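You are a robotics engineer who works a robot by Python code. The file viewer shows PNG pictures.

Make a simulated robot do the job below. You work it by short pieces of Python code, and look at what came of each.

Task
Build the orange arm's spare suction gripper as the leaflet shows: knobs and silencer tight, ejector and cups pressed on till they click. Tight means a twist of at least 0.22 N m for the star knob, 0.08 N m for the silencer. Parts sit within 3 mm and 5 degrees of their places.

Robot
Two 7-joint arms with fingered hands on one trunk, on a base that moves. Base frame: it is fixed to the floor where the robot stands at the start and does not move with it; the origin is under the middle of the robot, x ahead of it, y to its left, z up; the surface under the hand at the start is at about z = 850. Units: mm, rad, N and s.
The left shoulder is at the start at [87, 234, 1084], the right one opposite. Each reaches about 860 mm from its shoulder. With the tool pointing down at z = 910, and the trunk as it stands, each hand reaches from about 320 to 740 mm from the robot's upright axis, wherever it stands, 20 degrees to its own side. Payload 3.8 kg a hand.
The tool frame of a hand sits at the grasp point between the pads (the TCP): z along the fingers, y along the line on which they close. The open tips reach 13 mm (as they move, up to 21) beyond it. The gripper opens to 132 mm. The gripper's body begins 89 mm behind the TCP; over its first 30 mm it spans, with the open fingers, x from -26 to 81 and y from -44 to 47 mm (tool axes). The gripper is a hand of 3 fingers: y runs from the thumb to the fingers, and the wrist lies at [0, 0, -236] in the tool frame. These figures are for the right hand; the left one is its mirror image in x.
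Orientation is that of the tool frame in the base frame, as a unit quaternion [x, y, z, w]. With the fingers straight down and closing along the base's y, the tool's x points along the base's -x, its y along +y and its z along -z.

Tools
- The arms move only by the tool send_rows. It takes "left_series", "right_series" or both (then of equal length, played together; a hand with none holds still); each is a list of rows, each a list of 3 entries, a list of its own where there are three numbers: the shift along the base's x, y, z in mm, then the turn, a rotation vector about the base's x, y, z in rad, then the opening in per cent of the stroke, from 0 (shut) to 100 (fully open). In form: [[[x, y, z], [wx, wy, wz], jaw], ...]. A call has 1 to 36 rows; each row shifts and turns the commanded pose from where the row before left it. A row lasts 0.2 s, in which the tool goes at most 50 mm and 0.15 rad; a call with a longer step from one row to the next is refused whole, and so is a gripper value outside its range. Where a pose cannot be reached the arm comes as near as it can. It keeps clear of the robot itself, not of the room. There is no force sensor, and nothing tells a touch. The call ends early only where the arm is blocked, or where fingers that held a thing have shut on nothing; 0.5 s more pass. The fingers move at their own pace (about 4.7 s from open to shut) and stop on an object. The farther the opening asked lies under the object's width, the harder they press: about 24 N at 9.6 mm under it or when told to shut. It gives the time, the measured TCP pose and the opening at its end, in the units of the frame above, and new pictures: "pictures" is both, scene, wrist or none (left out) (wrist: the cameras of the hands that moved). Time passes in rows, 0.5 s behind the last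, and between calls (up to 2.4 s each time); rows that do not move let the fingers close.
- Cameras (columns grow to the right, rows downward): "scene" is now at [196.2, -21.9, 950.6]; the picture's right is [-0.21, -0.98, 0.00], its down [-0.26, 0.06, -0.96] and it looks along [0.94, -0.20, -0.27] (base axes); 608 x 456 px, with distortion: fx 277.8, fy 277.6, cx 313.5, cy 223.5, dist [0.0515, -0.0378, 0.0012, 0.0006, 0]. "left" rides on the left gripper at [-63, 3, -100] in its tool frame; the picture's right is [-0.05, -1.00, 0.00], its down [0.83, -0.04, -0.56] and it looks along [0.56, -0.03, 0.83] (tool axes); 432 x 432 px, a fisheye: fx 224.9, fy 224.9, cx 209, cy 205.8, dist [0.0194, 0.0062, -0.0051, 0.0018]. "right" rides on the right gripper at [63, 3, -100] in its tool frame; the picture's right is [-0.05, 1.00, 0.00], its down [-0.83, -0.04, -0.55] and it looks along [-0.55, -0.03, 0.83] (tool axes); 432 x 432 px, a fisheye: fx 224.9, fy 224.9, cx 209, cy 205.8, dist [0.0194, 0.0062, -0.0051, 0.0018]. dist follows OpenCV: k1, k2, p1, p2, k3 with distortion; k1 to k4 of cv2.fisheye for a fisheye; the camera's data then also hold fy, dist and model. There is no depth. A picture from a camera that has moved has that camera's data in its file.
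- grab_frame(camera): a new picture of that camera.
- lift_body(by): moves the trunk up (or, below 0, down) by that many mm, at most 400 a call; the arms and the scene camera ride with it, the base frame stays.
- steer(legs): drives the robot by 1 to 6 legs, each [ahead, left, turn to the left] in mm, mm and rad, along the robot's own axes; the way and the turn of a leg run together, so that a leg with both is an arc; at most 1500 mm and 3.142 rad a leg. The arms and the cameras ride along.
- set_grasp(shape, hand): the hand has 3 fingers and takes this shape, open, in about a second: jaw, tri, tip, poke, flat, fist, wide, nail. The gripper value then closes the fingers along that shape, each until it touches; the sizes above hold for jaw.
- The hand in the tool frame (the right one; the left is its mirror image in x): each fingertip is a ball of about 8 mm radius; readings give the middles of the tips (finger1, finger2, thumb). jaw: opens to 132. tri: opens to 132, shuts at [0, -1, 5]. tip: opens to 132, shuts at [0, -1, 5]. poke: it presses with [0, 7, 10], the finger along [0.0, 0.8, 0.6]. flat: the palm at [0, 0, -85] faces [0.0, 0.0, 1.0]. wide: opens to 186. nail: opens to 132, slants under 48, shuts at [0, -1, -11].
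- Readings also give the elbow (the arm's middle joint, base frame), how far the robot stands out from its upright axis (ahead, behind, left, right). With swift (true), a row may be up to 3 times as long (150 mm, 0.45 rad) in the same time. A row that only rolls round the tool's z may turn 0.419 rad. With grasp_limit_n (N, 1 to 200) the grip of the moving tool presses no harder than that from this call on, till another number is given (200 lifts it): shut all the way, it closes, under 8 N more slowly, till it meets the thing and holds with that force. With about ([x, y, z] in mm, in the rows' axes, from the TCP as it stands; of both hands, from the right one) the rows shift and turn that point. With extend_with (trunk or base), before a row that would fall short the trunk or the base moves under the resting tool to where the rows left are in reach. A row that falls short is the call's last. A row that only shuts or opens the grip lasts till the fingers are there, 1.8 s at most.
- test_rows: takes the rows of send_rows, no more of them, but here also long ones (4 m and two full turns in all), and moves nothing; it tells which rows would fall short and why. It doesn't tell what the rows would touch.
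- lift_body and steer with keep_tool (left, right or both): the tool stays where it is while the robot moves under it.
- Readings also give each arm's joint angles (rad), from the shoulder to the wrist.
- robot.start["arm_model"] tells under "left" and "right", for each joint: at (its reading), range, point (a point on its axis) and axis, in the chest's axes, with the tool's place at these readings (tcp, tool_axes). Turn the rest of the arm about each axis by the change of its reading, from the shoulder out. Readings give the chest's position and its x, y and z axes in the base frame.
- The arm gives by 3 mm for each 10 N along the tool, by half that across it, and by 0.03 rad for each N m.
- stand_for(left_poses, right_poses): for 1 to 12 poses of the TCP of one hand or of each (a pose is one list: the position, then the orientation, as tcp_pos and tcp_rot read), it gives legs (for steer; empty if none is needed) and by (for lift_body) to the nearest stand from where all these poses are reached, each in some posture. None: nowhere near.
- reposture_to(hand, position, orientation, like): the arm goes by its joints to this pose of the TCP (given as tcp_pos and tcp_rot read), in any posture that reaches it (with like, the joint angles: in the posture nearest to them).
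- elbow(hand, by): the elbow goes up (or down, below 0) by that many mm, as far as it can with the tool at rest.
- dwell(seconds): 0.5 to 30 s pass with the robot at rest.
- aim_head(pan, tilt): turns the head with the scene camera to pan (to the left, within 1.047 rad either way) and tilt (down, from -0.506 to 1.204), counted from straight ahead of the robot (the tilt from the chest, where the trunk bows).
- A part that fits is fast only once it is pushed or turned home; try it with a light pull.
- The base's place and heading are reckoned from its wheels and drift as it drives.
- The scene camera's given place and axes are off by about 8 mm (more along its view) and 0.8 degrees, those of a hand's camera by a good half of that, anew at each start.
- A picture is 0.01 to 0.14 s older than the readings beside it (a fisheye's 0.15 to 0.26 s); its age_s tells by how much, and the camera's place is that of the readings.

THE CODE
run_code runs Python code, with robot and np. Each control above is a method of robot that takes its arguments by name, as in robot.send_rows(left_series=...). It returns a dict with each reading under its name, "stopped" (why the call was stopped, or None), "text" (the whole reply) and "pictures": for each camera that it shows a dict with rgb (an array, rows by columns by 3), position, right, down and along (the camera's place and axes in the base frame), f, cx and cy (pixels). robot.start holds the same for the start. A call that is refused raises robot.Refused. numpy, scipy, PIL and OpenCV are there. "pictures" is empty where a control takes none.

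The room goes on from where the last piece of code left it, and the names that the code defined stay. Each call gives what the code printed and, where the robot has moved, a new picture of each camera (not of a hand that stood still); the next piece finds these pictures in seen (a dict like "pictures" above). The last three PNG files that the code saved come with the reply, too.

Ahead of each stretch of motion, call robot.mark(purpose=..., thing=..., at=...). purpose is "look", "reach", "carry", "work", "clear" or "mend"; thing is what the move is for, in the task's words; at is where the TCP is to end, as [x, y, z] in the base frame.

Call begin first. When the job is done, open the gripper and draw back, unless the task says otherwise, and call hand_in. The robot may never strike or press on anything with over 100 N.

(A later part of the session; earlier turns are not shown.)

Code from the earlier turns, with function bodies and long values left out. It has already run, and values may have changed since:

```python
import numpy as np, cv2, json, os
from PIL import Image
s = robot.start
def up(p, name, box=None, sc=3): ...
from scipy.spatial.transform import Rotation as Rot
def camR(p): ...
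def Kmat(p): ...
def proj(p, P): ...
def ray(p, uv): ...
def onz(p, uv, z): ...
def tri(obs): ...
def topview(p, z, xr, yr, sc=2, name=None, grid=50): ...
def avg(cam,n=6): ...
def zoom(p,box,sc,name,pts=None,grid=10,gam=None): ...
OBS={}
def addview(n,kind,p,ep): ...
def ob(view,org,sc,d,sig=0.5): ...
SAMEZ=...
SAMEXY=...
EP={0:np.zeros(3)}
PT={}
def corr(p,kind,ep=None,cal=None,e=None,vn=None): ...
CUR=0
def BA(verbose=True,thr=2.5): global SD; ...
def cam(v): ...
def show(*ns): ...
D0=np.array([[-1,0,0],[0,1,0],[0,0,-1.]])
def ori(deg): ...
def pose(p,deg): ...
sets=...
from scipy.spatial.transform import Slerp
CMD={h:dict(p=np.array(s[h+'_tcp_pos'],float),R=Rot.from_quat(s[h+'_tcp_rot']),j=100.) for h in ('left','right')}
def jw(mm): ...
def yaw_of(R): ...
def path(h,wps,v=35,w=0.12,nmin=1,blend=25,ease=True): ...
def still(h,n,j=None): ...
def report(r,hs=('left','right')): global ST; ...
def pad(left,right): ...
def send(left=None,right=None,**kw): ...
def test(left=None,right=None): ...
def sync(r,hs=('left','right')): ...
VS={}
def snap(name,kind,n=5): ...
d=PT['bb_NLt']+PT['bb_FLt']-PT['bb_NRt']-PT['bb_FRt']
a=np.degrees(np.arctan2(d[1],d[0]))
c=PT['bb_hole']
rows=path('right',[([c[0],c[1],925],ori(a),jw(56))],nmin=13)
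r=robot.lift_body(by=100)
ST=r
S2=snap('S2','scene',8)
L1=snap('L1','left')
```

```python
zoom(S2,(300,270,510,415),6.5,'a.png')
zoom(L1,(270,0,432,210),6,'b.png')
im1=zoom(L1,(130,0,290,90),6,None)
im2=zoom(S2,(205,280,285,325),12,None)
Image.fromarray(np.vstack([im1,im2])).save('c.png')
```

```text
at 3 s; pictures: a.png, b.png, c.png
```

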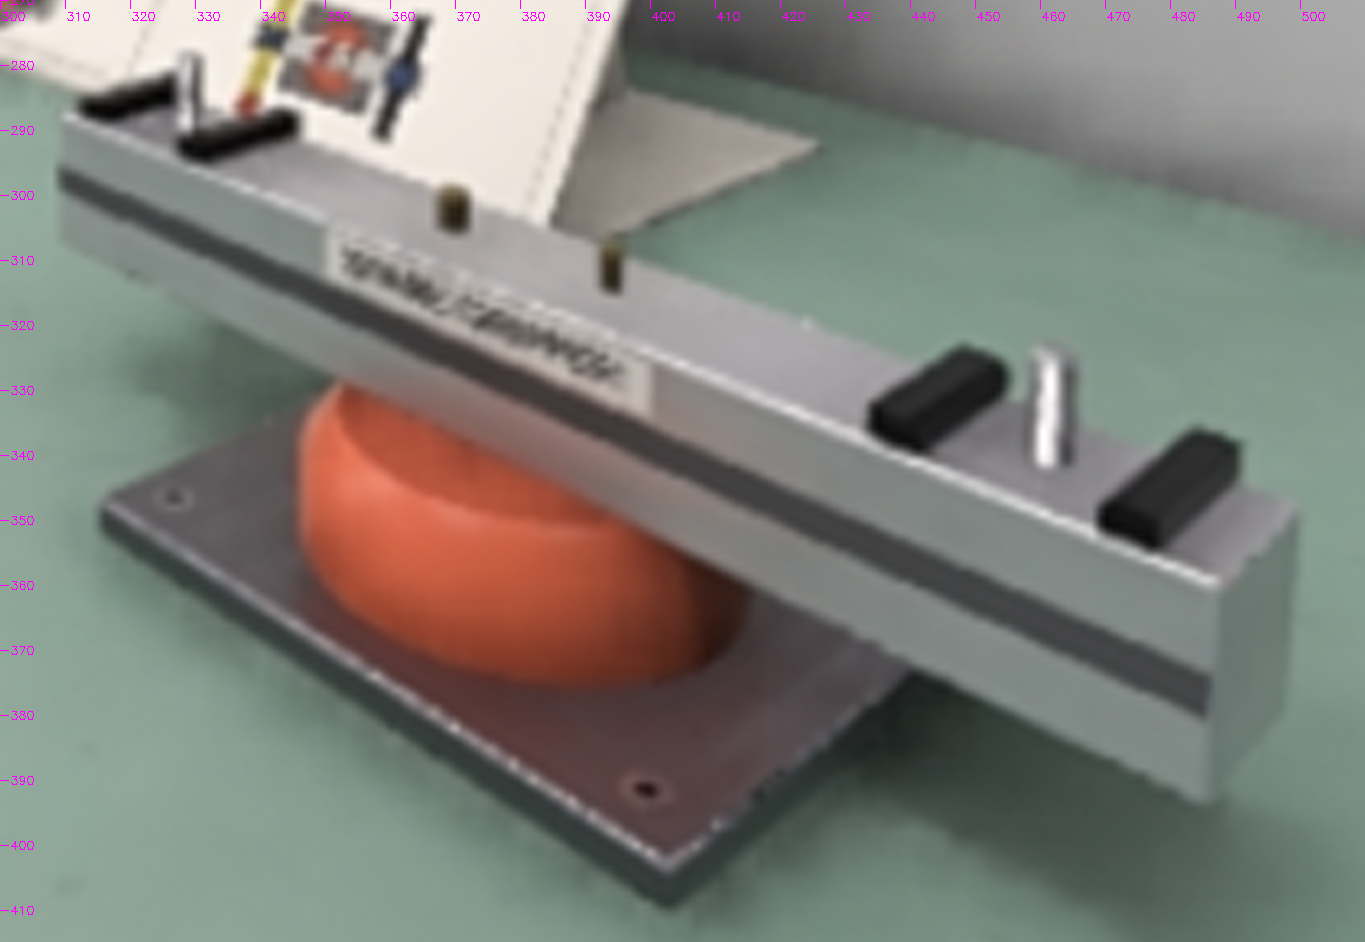

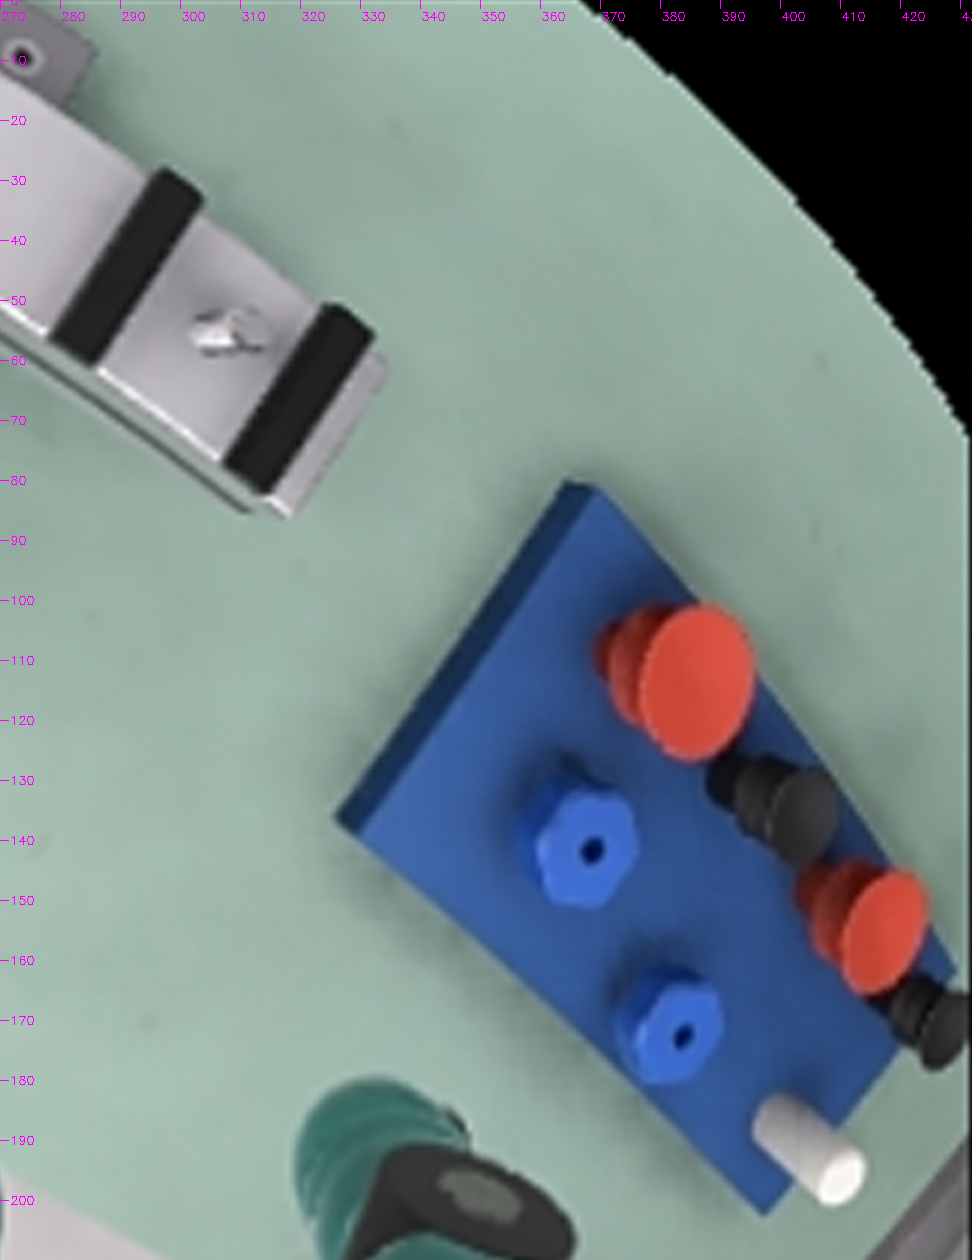

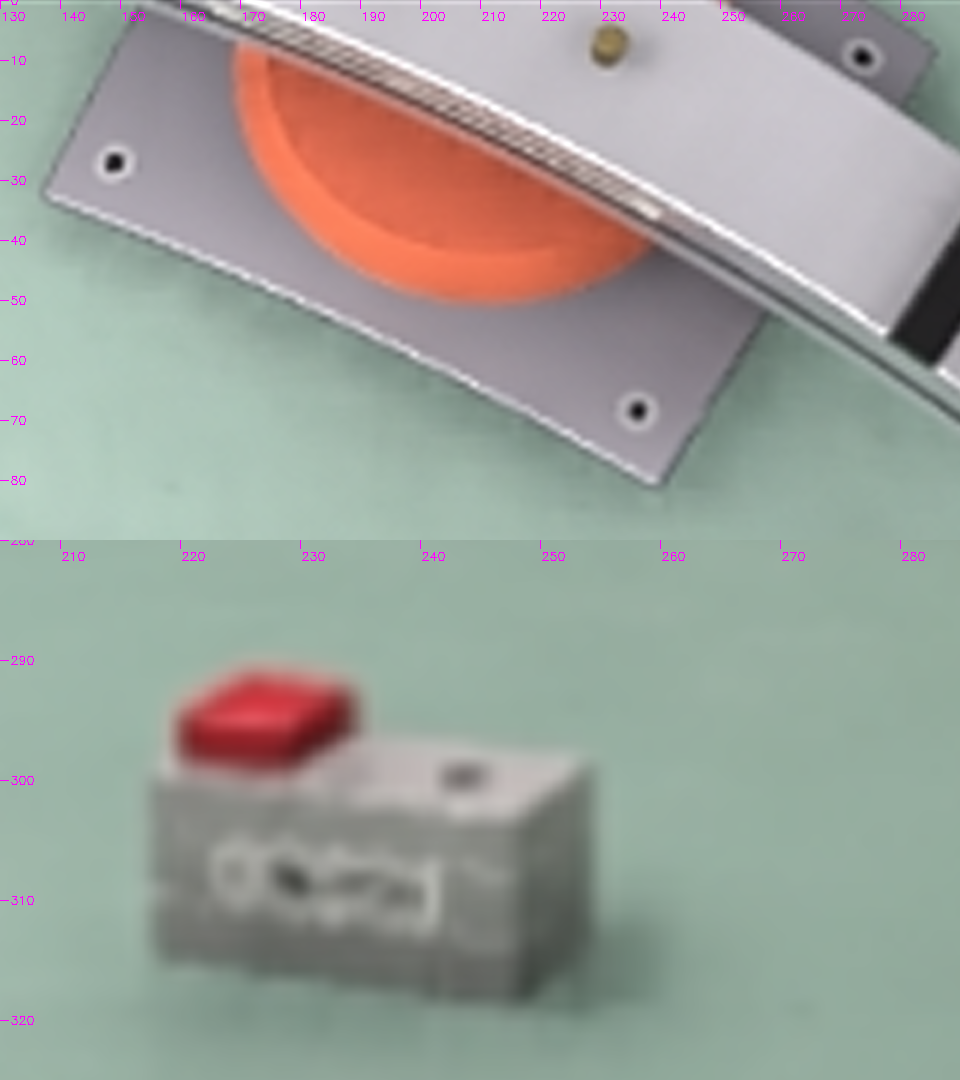

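```python
ob('S2',(300,270),6.5,dict(studR=(1055,352),studL=(190,56),pinL=(454,192),pinR=(612,246),bm_NRt=(1220,587),bm_NRb=(1208,806),bm_FRt=(1303,507),bm_NLt=(59,115),pl_NLt=(100,505),pl_NRt=(668,870),pl_NRb=(668,911),scNL=(174,497,.3),scNR=(646,789,.3)))
ob('L1',(270,0),6,dict(studR=(248,330,.8),bm_NRt=(290,519),bm_FRt=(390,368),tr_NLb=(334,818),tr_NLt=(356,838),tr_FLb=(566,480),tr_FLt=(594,486),tr_NRt=(765,1217),tr_FRt=(958,970),knA=(592,850,.3),knB=(683,1036,.3),red1=(698,682),blk1=(805,817),red2=(885,931),sil=(841,1172)))
ob('L1',(130,0),6,dict(scNL=(114,162,.25),scNR=(638,411,.25),scFR=(863,57,.25),pl_NLt=(43,195),pl_NRt=(660,487),pl_FRt=(938,50),pinR=(611,40)))
ob('S2',(205,280-45),12,dict(ej_hole=(464,777),ej_NLb=(155,958),ej_NRb=(521,1003),ej_NRt=(517,822),ej_FRt=(595,757),ej_NLt=(150,780)))
ob('S1',(200,215),12,dict(ej_hole=(570,260),ej_NLb=(253,447),ej_NRb=(618,470),ej_NRt=(615,286),ej_FRt=(700,258),ej_NLt=(251,265)))
SAMEZ[0]+=['ej_NLb','ej_NRb']; SAMEZ.append(['ej_hole','ej_NRt','ej_FRt','ej_NLt','ej_FLt']); SAMEXY+=[('ej_NLb','ej_NLt'),('ej_NRb','ej_NRt')]
BA()
AM=s['arm_model']
def fk(h,q,st=None,full=False):
    m=AM[h]; R=np.eye(3); t=np.zeros(3); pts=[]
    for i in range(7):
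        a=np.array(m['axis'][i]); p=np.array(m['point'][i]); pts.append(R@p+t)
        Ri=cv2.Rodrigues(a/np.linalg.norm(a)*(q[i]-m['at'][i]))[0]
        t=t+R@(p-Ri@p); R=R@Ri
    st=st or ST; C=np.array(st['chest axes']).T; c=np.array(st['chest position'])
    P=C@(R@np.array(m['tcp'])+t)+c; M=C@R@np.array(m['tool_axes']).T
    return (P,M,[C@p+c for p in pts]) if full else (P,M)
for h in ('left','right'):
    P,M,pts=fk(h,ST[h+'_joint angles'],full=True); print(h,P,ST[h+'_tcp_pos'],M.round(3).tolist(),np.round(pts))
```

```text
scene [-1.4  0.8 10.2] [ 1.  -4.2 -8.4  0.4] sd [1.5 2.8 1.5] [1.7 3.5 1.5 2.6]
left [4.1 2.9 9.4] [-2.8  1.3 -1.6  1.9] sd [1.9 2.3 2.9] [3.4 3.1 3.1 2.8]
right [-1.5  1.8  2. ] [-4.5 -1.1  0.   0.1] sd [2.1 2.3 2.7] [4.5 4.1 3.4 2.9]
ep {0: array([0., 0., 0.])} cost 35.9 n 132
L0 rms 0.21 []
L1 rms 0.31 []
R0 rms 0.28 []
S0 rms 0.24 []
S1 rms 0.2 []
S2 rms 0.19 []
bb_FLt [ 357.5 -134.3  857.4] [1.7 1.8 3. ]
bb_FRt [ 286.2 -289.1  857.4] [2.  2.5 3. ]
bb_NLb [ 330.8 -121.7  846.2] [1.6 1.7 3. ]
bb_NLt [ 330.8 -121.7  857.4] [1.6 1.7 3. ]
bb_NRt [ 259.6 -276.2  857.4] [2.  2.4 3. ]
bb_hole [ 308.5 -205.3  857.4] [1.7 2.1 3. ]
bb_nipL [ 336.9 -143.8  876.3] [1.9 2.1 3. ]
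blk1 [ 511.1 -197.6  896.2] [2.3 2.2 2.9]
blk2 [ 459.8 -305.5  896.2] [2.3 2.7 2.9]
bm_FRt [582.5 -21.1 923.8] [2.3 1.9 2.9]
bm_NLt [675.1 264.8 923.7] [3.8 3.1 2.9]
bm_NRb [547.7  -4.7 885.9] [2.1 1.9 2.9]
bm_NRt [547.7  -4.6 923.8] [2.1 1.9 2.9]
ej_FRt [685.9 398.9 878.4] [4.3 3.9 3. ]
ej_NLb [644.8 463.  846.2] [3.5 3.7 3. ]
ej_NLt [644.8 463.  878.4] [3.5 3.7 3. ]
ej_NRb [656.1 393.8 846.2] [3.4 3.3 3. ]
ej_NRt [656.1 393.8 878.3] [3.4 3.3 3. ]
ej_hole [669.2 414.3 878.4] [4.2 3.9 3. ]
knA [ 484.5 -133.7  884.5] [2.  2.  2.9]
knB [ 436.4 -192.4  884.5] [1.9 2.1 2.9]
pinL [636.7 141.6 934.7] [3.3 2.3 2.9]
pinR [618.8 102.3 934.8] [2.4 2.1 2.9]
pl_FRt [651.7  23.5 854.2] [2.6 2.2 3. ]
pl_NLt [603.2 219.8 854.2] [2.5 2.3 3. ]
pl_NRb [537.3  77.8 846.2] [2.1 1.9 3. ]
pl_NRt [537.3  77.8 854.3] [2.1 1.9 3. ]
red1 [ 536.3 -143.4  895.9] [2.3 2.1 2.9]
red2 [ 485.4 -251.6  895.9] [2.3 2.4 2.9]
scFR [645.5  41.  856.2] [2.5 2.1 3. ]
scNL [610.  203.1 856.2] [2.4 2.3 3. ]
scNR [554.   84.4 856.2] [2.2 2.  3. ]
sil [ 404.5 -279.1  900.2] [2.  2.4 2.9]
studL [678.3 226.1 945.8] [3.9 2.9 2.9]
studR [579.5  18.4 945.8] [2.2 1.9 2.9]
tr_FLb [ 577.7 -123.9  846.2] [2.4 2.2 3. ]
tr_FLt [ 577.6 -123.9  861. ] [2.4 2.2 3. ]
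tr_FRt [ 472.1 -349.4  861.1] [2.5 3.  3. ]
tr_NLb [470.1 -73.8 846.2] [1.9 1.8 3. ]
tr_NLt [470.1 -73.8 861.1] [1.9 1.8 3. ]
tr_NRb [ 364.4 -298.3  846.2] [1.9 2.5 3. ]
tr_NRt [ 364.4 -298.3  861.1] [1.9 2.5 3. ]
yb_NLb [ 864.9 -167.3  846.2] [6.7 3.2 3. ]
yb_NRb [ 736.  -363.9  846.2] [5.4 4.1 3. ]
yb_nipL [ 862.1 -188.9  876.3] [7.4 3.4 3. ]
yb_nipR [ 751.5 -352.5  876.3] [6.1 4.3 3. ]
left [ 493.942  122.464 1084.589] [493.8, 122.0, 1083.9] [[-1.0, 0.0, -0.004], [0.0, 1.0, 0.001], [0.004, 0.001, -1.0]] [[   8.  174. 1178.]
 [  32.  236. 1196.]
 [ 117.  280. 1207.]
 [ 328.  358. 1241.]
 [ 399.  293. 1269.]
 [ 495.  122. 1321.]
 [ 495.  122. 1266.]]
right [ 333.512 -169.214 1220.903] [332.6, -169.3, 1220.4] [[-1.0, 0.002, -0.006], [0.002, 1.0, 0.001], [0.006, 0.001, -1.0]] [[   8. -174. 1178.]
 [  31. -235. 1200.]
 [  98. -298. 1230.]
 [ 266. -425. 1317.]
 [ 304. -350. 1372.]
 [ 335. -169. 1457.]
 [ 335. -169. 1402.]]
at 3 s; pictures: none, as the robot has not moved
```

```python
from scipy.optimize import minimize
def margin(h,p):
    rg=np.array(AM[h]['range'])[:6]; best=(-9,None)
    q0=np.array([1.5,0.9,-1.0,1.5,1.5,-1.7]) if h=='right' else np.array([1.5,0.9,-1.0,1.5,-1.5,1.7])
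    def eq(x):
        P,M=fk(h,np.r_[x[:6],0]); return np.r_[(P-p)/100,M[:2,2]]
    r=minimize(lambda x:-x[6]+0.001*((x[:6]-q0)**2).sum(),np.r_[q0,0],method='SLSQP',constraints=[dict(type='eq',fun=eq),dict(type='ineq',fun=lambda x:np.r_[x[:6]-rg[:,0]-x[6],rg[:,1]-x[:6]-x[6]])],options=dict(maxiter=40))
    return (r.x[6],r.x[:6]) if np.abs(eq(r.x)).max()<2e-3 else (-9,None)
import time; t0=time.time()
for z in (865,1040):
    print('z',z); ys=list(range(200,-601,-100)); print('     ',ys)
    for x in (100,150,200,250,300,400,500,550,600,650,675):
        print(x,[round(float(margin('right',np.array([x,y,z]))[0]),2) for y in ys])
        if time.time()-t0>100: break
```

```text
z 865
      [200, 100, 0, -100, -200, -300, -400, -500, -600]
100 [-0.24, 0.36, -1.68, -1.63, -0.42, -0.37, -9.0, 0.13, 0.26]
150 [-0.24, -9.0, -834.66, -0.42, -0.3, -0.26, -0.06, 0.2, 0.34]
200 [0.3, 0.52, 0.21, -0.03, -0.16, -9.0, 0.06, 0.29, 0.43]
250 [0.35, 0.62, 0.32, 0.1, -0.01, 0.03, 0.19, 0.42, 0.54]
300 [0.37, 0.67, 0.45, 0.25, 0.15, 0.18, 0.33, 0.57, 0.85]
400 [0.32, 0.67, 0.78, 0.59, 0.5, 0.52, 0.64, 0.85, 0.93]
500 [-9.0, 0.54, 0.84, 0.85, 0.86, 0.87, 0.87, 0.86, 0.71]
550 [-9.0, -9.0, 0.75, 0.83, 0.84, 0.84, 0.84, 0.81, -9.0]
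600 [-9.0, -9.0, 0.21, 0.78, 0.8, 0.8, 0.72, -9.0, -9.0]
650 [-9.0, -9.0, -9.0, -9.0, -9.0, -9.0, -9.0, -9.0, -9.0]
675 [-9.0, -9.0, -9.0, -9.0, -9.0, -9.0, -9.0, -9.0, -9.0]
z 1040
      [200, 100, 0, -100, -200, -300, -400, -500, -600]
100 [-9.0, -2.41, -2.56, -9.0, -1.27, -5.2, -9.0, -9.0, -0.11]
150 [0.48, -9.0, -9.0, -9.0, -4.25, -4.92, -1.55, -9.0, 0.03]
200 [0.51, 0.5, 0.19, -0.05, -0.17, -0.12, 0.02, -9.0, 0.18]
250 [0.53, 0.6, 0.3, 0.08, -0.02, 0.02, 0.17, 0.32, 0.33]
300 [0.53, 0.73, 0.43, 0.23, 0.14, 0.17, 0.33, 0.48, 0.48]
400 [0.46, 0.73, 0.76, 0.57, 0.48, 0.5, 0.61, 0.57, 0.55]
500 [-9.0, 0.62, 0.7, 0.72, 0.7, 0.66, 0.63, 0.59, 0.53]
550 [-9.0, 0.27, 0.63, 0.68, 0.67, 0.64, 0.61, 0.55, -9.0]
600 [-9.0, -9.0, 0.35, 0.6, 0.61, 0.59, 0.55, -9.0, -9.0]
650 [-9.0, -9.0, -9.0, -9.0, -9.0, -9.0, -9.0, -9.0, -9.0]
675 [-9.0, -9.0, -9.0, -9.0, -9.0, -9.0, -9.0, -9.0, -9.0]
at 3 s; pictures: none, as the robot has not moved
```

```python
TH=np.radians(-25.4); NV=np.array([np.cos(TH),np.sin(TH),0]); UV=np.array([-np.sin(TH),np.cos(TH),0])
def nu(P): P=np.asarray(P); return np.stack([P@NV,P@UV,P[...,2]],-1).round(1)
print('edge',nu(onz(cam('R0'),[[105.3,41.5],[200,70],[270,99]],846)),nu(onz(cam('S2'),[[152,290],[276,271],[426,292]],846)))
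print('leaflet TR',nu(tri([(cam('S2'),(423,191)),(cam('S0'),(198,70))])[0]),'BL',nu(tri([(cam('S2'),(276,271)),(cam('S0'),(11.5,188.5))])[0]))
def virt(P,deg,base):
    Rz=Rot.from_rotvec([0,0,-base[2]]); q=Rz.apply(np.array(P,float)-[base[0],base[1],0]); return q,ori(deg-np.degrees(base[2]))
B=np.r_[(105*NV+280*UV)[:2],0.262]; print(B)
yc=(PT['yb_nipL']+PT['yb_nipR'])/2; d=PT['yb_nipL']-PT['yb_nipR']; ya=np.degrees(np.arctan2(d[1],d[0])); print(yc,ya)
w=[virt([yc[0],yc[1],930],ya,B)+(40,),virt([yc[0]+10,yc[1]-5,858],ya,B)+(40,)]; print(w[0][0])
t=test(right=path('right',w))
```

```text
edge [[ 319.2 -216.1  846. ]
 [ 319.7  -50.3  846. ]
 [ 316.8   72.2  846. ]] [[311.8 957.  846. ]
 [662.  906.3 846. ]
 [861.5 489.6 846. ]]
leaflet TR [ 812.5  483.7 1109.8] BL [655.2 893.8 850.2]
[214.952 207.896   0.262]
[ 806.8   -270.732  876.322] 55.931753170609475
[ 447.68 -615.59  930.  ]
TEST every row is in reach
right fingertips at the last pose, as now bent (base frame): [[396.0, -575.0, 855.0], [415.0, -559.0, 855.0], [503.0, -680.0, 857.0]]
at 3 s; pictures: scene
```

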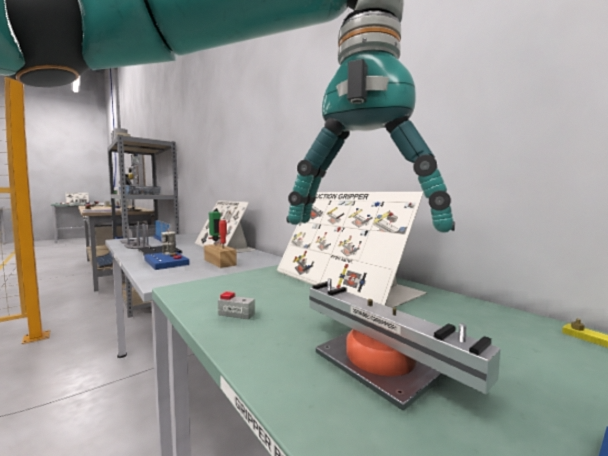

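```python
print('far edge',nu(onz(cam('R0'),[[140,293.5],[270,318.5]],846)))
def leg_to(B):
    x,y,h=ST['robot x, y, heading']; th=B[2]-h
    d=Rot.from_rotvec([0,0,-h]).apply([B[0]-x,B[1]-y,0])[:2]
    Vm=np.eye(2) if abs(th)<1e-6 else np.array([[np.sin(th),-(1-np.cos(th))],[1-np.cos(th),np.sin(th)]])/th
    a=np.linalg.solve(Vm,d); return [float(a[0]),float(a[1]),float(th)]
lg=leg_to(B); print(lg)
robot.mark(purpose="reach", thing="yellow cross bar", at=[807,-271,862])
r=robot.steer(legs=[lg]); print(r['text']); ST=r; sync(r)
```

```text
far edge [[931.8 -11.9 846. ]
 [921.  450.5 846. ]]
[238.09520035697474, 178.3646271270201, 0.257]
clock: 5.8
left_tcp_pos: [651.4, 449.8, 1086.5]
left_tcp_rot: [-0.127, 0.992, 0.002, 0.0]
left_width: 132.1
left_shape: jaw
left_fingertips: [[-11.7, 74.4, 5.6], [12.1, 74.4, 5.0], [-0.3, -75.0, 3.5]]
left_joint angles: [1.691, 0.838, -1.038, 1.51, -1.463, 1.836, -0.511]
left_elbow: [430.3, 635.7, 1240.7]
right_tcp_pos: [568.2, 125.9, 1222.3]
right_tcp_rot: [-0.125, 0.992, 0.001, 0.0]
right_width: 131.9
right_shape: jaw
right_fingertips: [[12.2, 73.8, 5.3], [-11.2, 74.0, 4.8], [0.1, -75.1, 4.3]]
right_joint angles: [1.878, 1.143, -0.836, 1.927, 2.149, -2.007, -0.162]
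right_elbow: [566.4, -136.0, 1317.1]
trunk travel left (down, up): [-476.0, 5.0]
robot x, y, heading: [203.8, 206.0, 0.255]
stands out: [580.0, 280.0, 430.0, 496.0]
chest position: [193.5, 203.6, 1180.0]
chest axes: [[0.9577, 0.2474, -0.1472], [-0.2502, 0.9682, -0.0003], [0.1425, 0.0371, 0.9891]]
head pan, tilt: [0.422, 0.099]
at 6 s; pictures: scene, right, left
```

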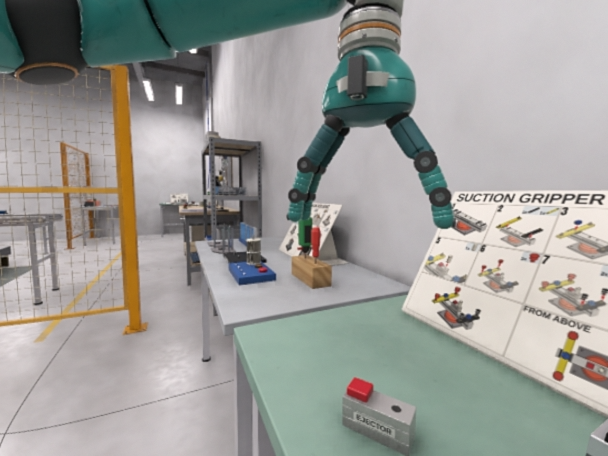

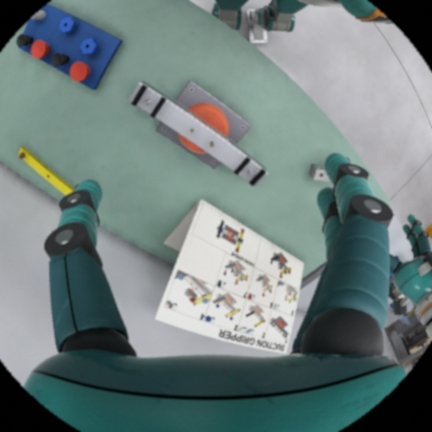

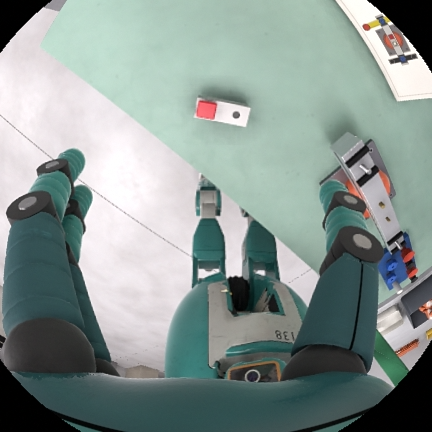

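```python
CUR=1; EP[1]=np.zeros(3)
S3=snap('S3','scene',8); R2=snap('R2','right'); L2=snap('L2','left')
robot.mark(purpose="look", thing="leaflet and yellow cross bar", at=[568,126,1222])
r=robot.aim_head(pan=-0.42,tilt=0.35); ST=r
S4=snap('S4','scene',8)
zoom(S3,(395,185,608,400),6,'a.png',grid=0)
zoom(S4,(0,100,290,310),5,'b.png',grid=0)
zoom(L2,(345,0,432,90),10,'c.png',grid=0)
```

```text
at 7 s; pictures: scene, a.png, b.png, c.png
```

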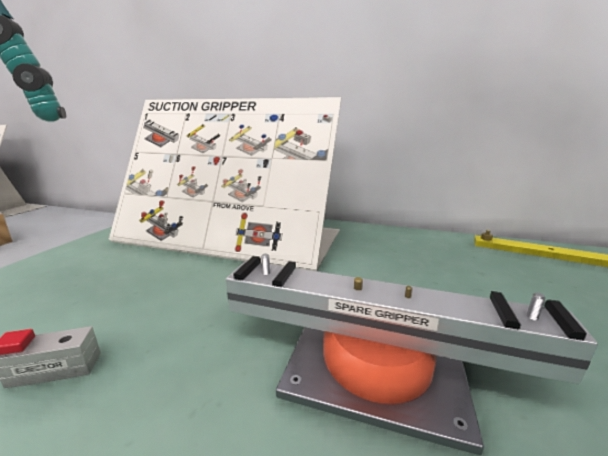

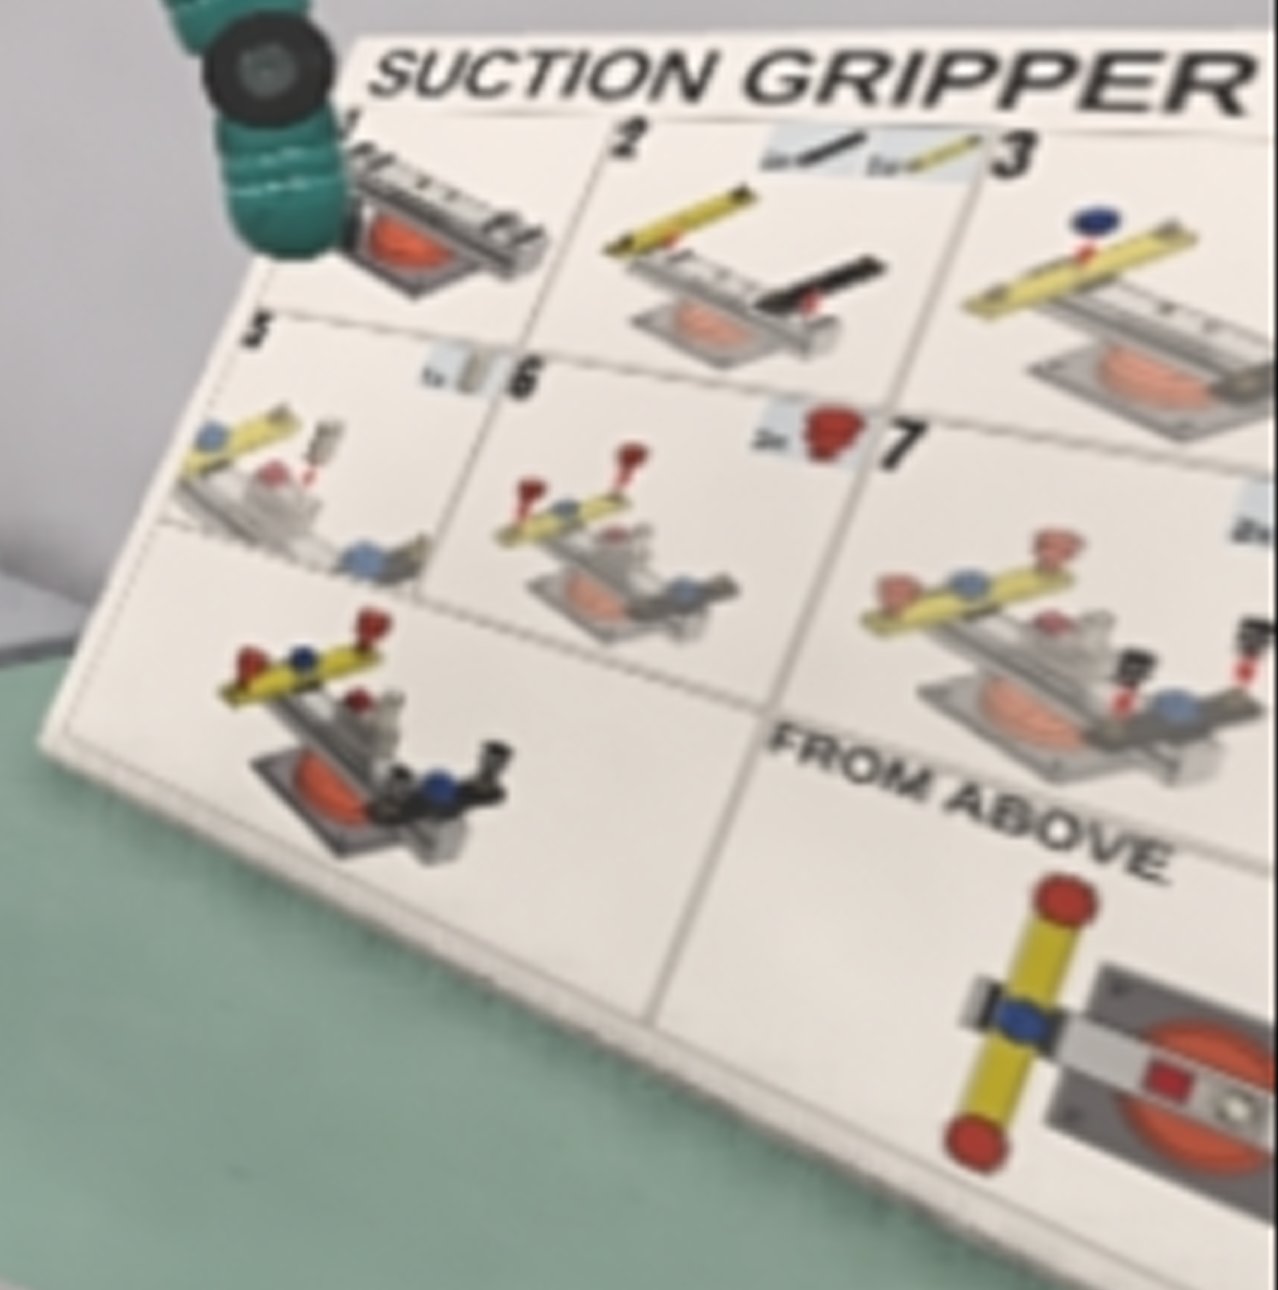

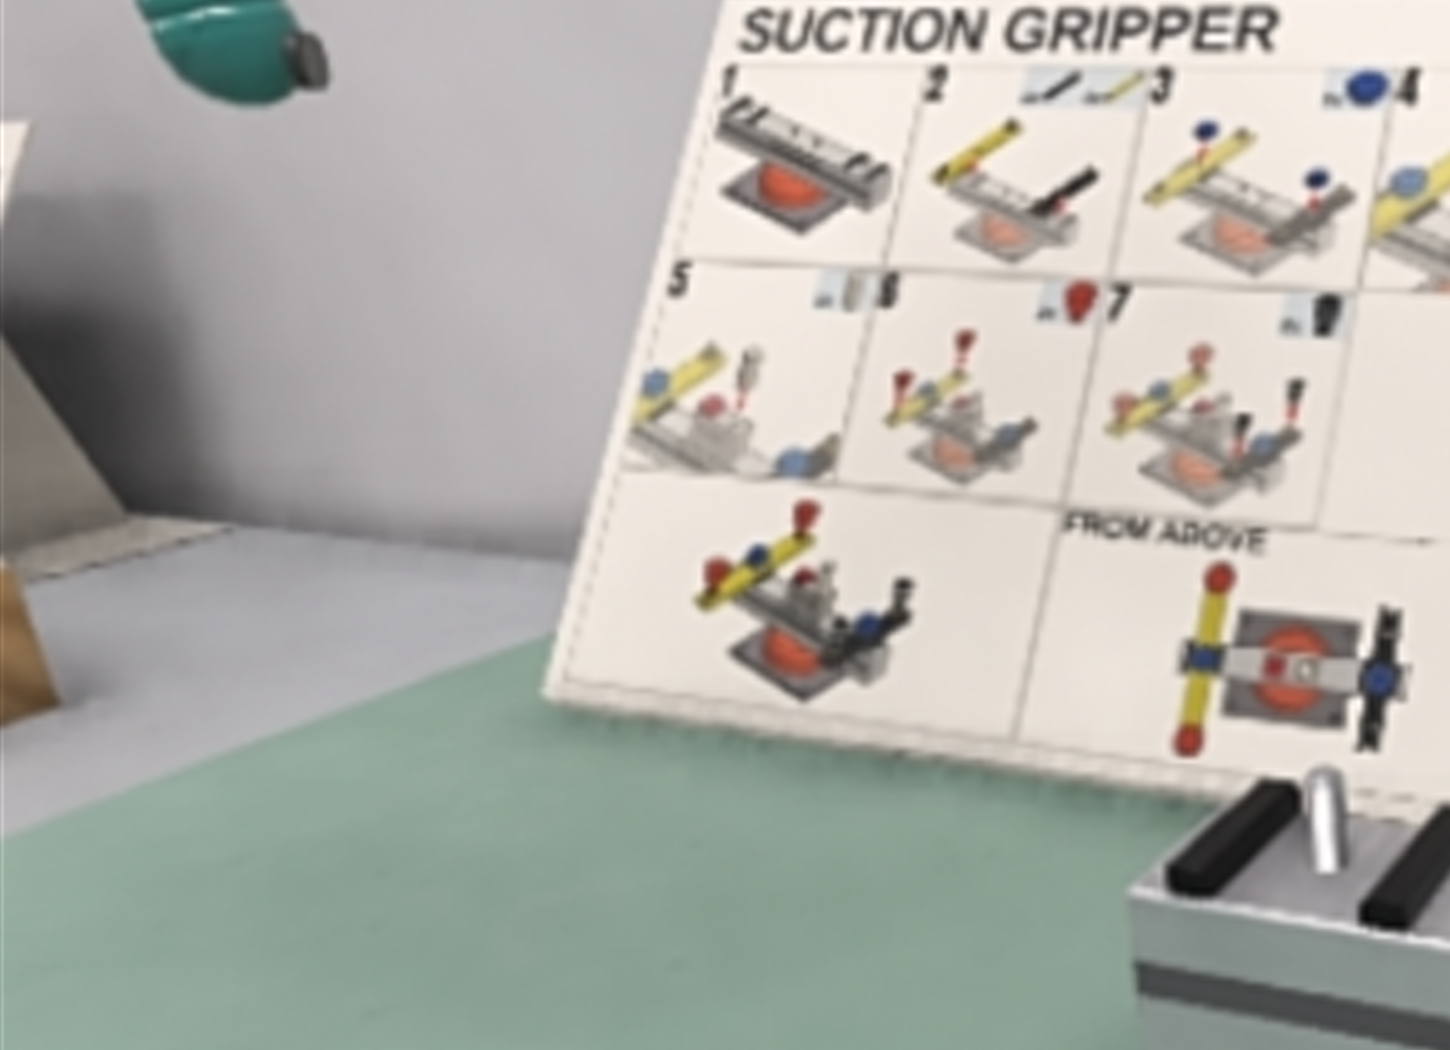

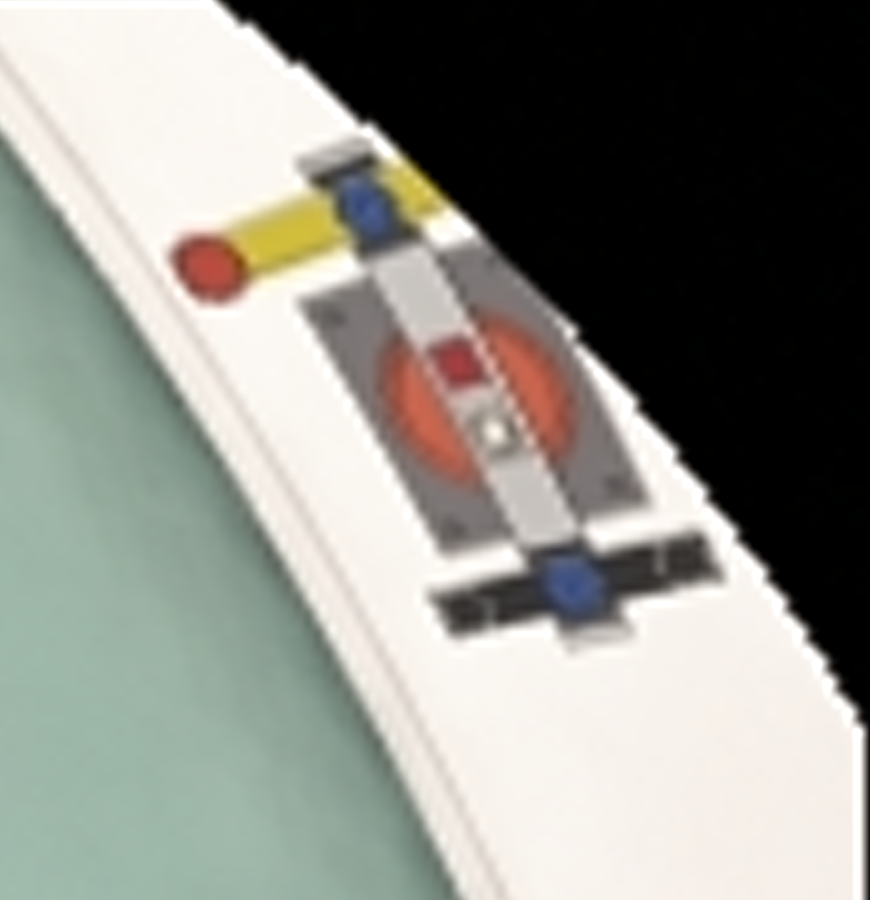

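```python
def stack(ims,name,horiz=False):
    if horiz:
        H=max(i.shape[0] for i in ims); out=np.hstack([np.pad(i,((0,H-i.shape[0]),(0,0),(0,0))) for i in ims])
    else:
        W=max(i.shape[1] for i in ims); out=np.vstack([np.pad(i,((0,0),(0,W-i.shape[1]),(0,0))) for i in ims])
    Image.fromarray(out).save(name)
zoom(S4,(215,240,425,410),6,'a.png')
zoom(S4,(440,220,608,456),5.5,'b.png')
stack([zoom(R2,(120,70,280,195),6,None)],'c.png')
```

```text
at 7 s; pictures: a.png, b.png, c.png
```

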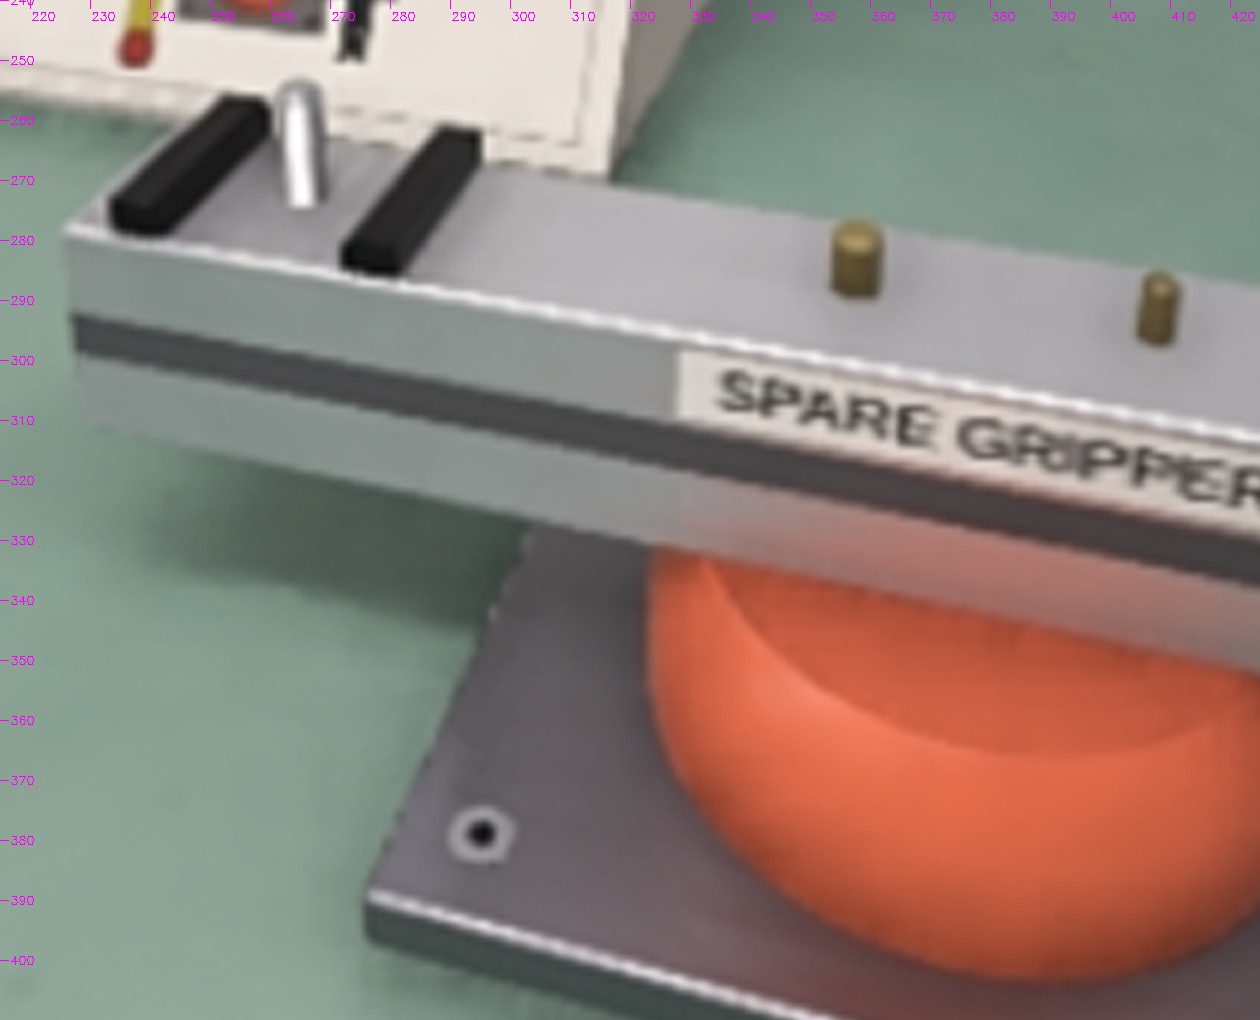

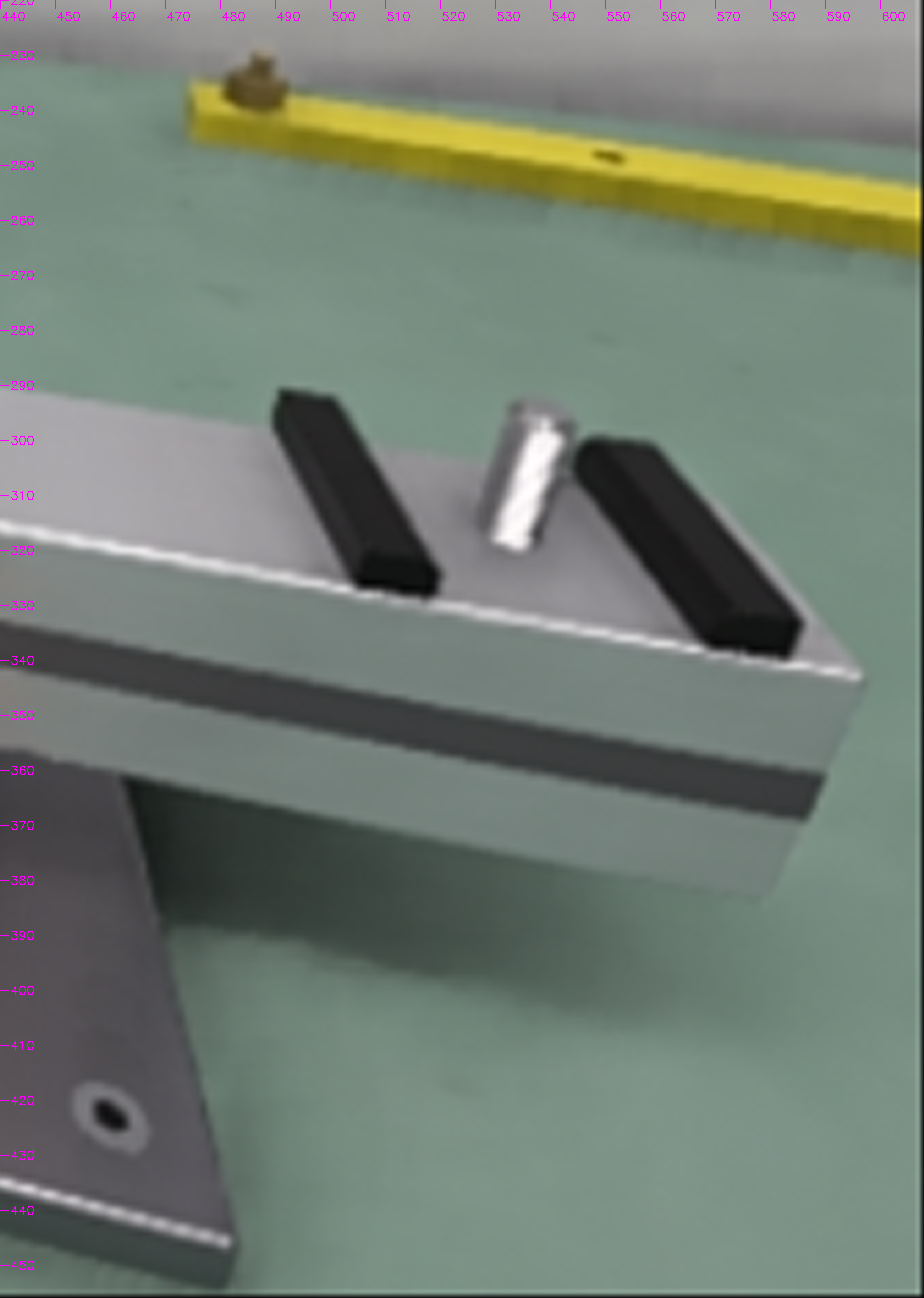

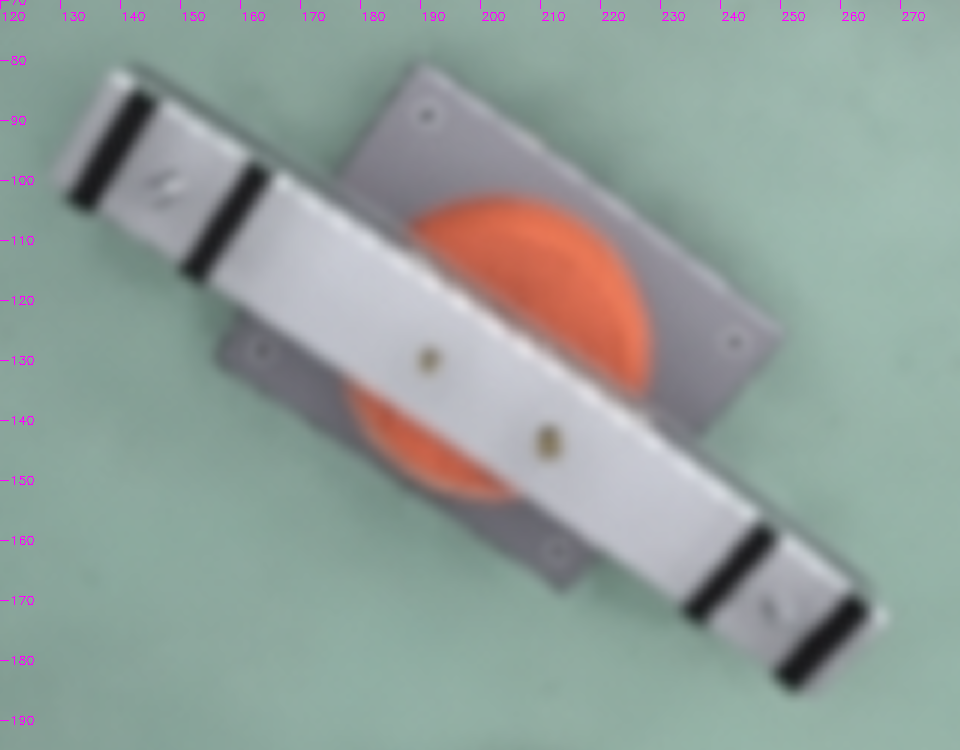

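```python
zoom(R2,(10,0,130,200),6,'a.png')
stack([zoom(L2,(185,85,265,135),12,None),zoom(S3,(335,370,431,456),10,None)],'b.png')
zoom(L2,(310,120,425,295),7,'c.png')
```

```text
at 7 s; pictures: a.png, b.png, c.png
```

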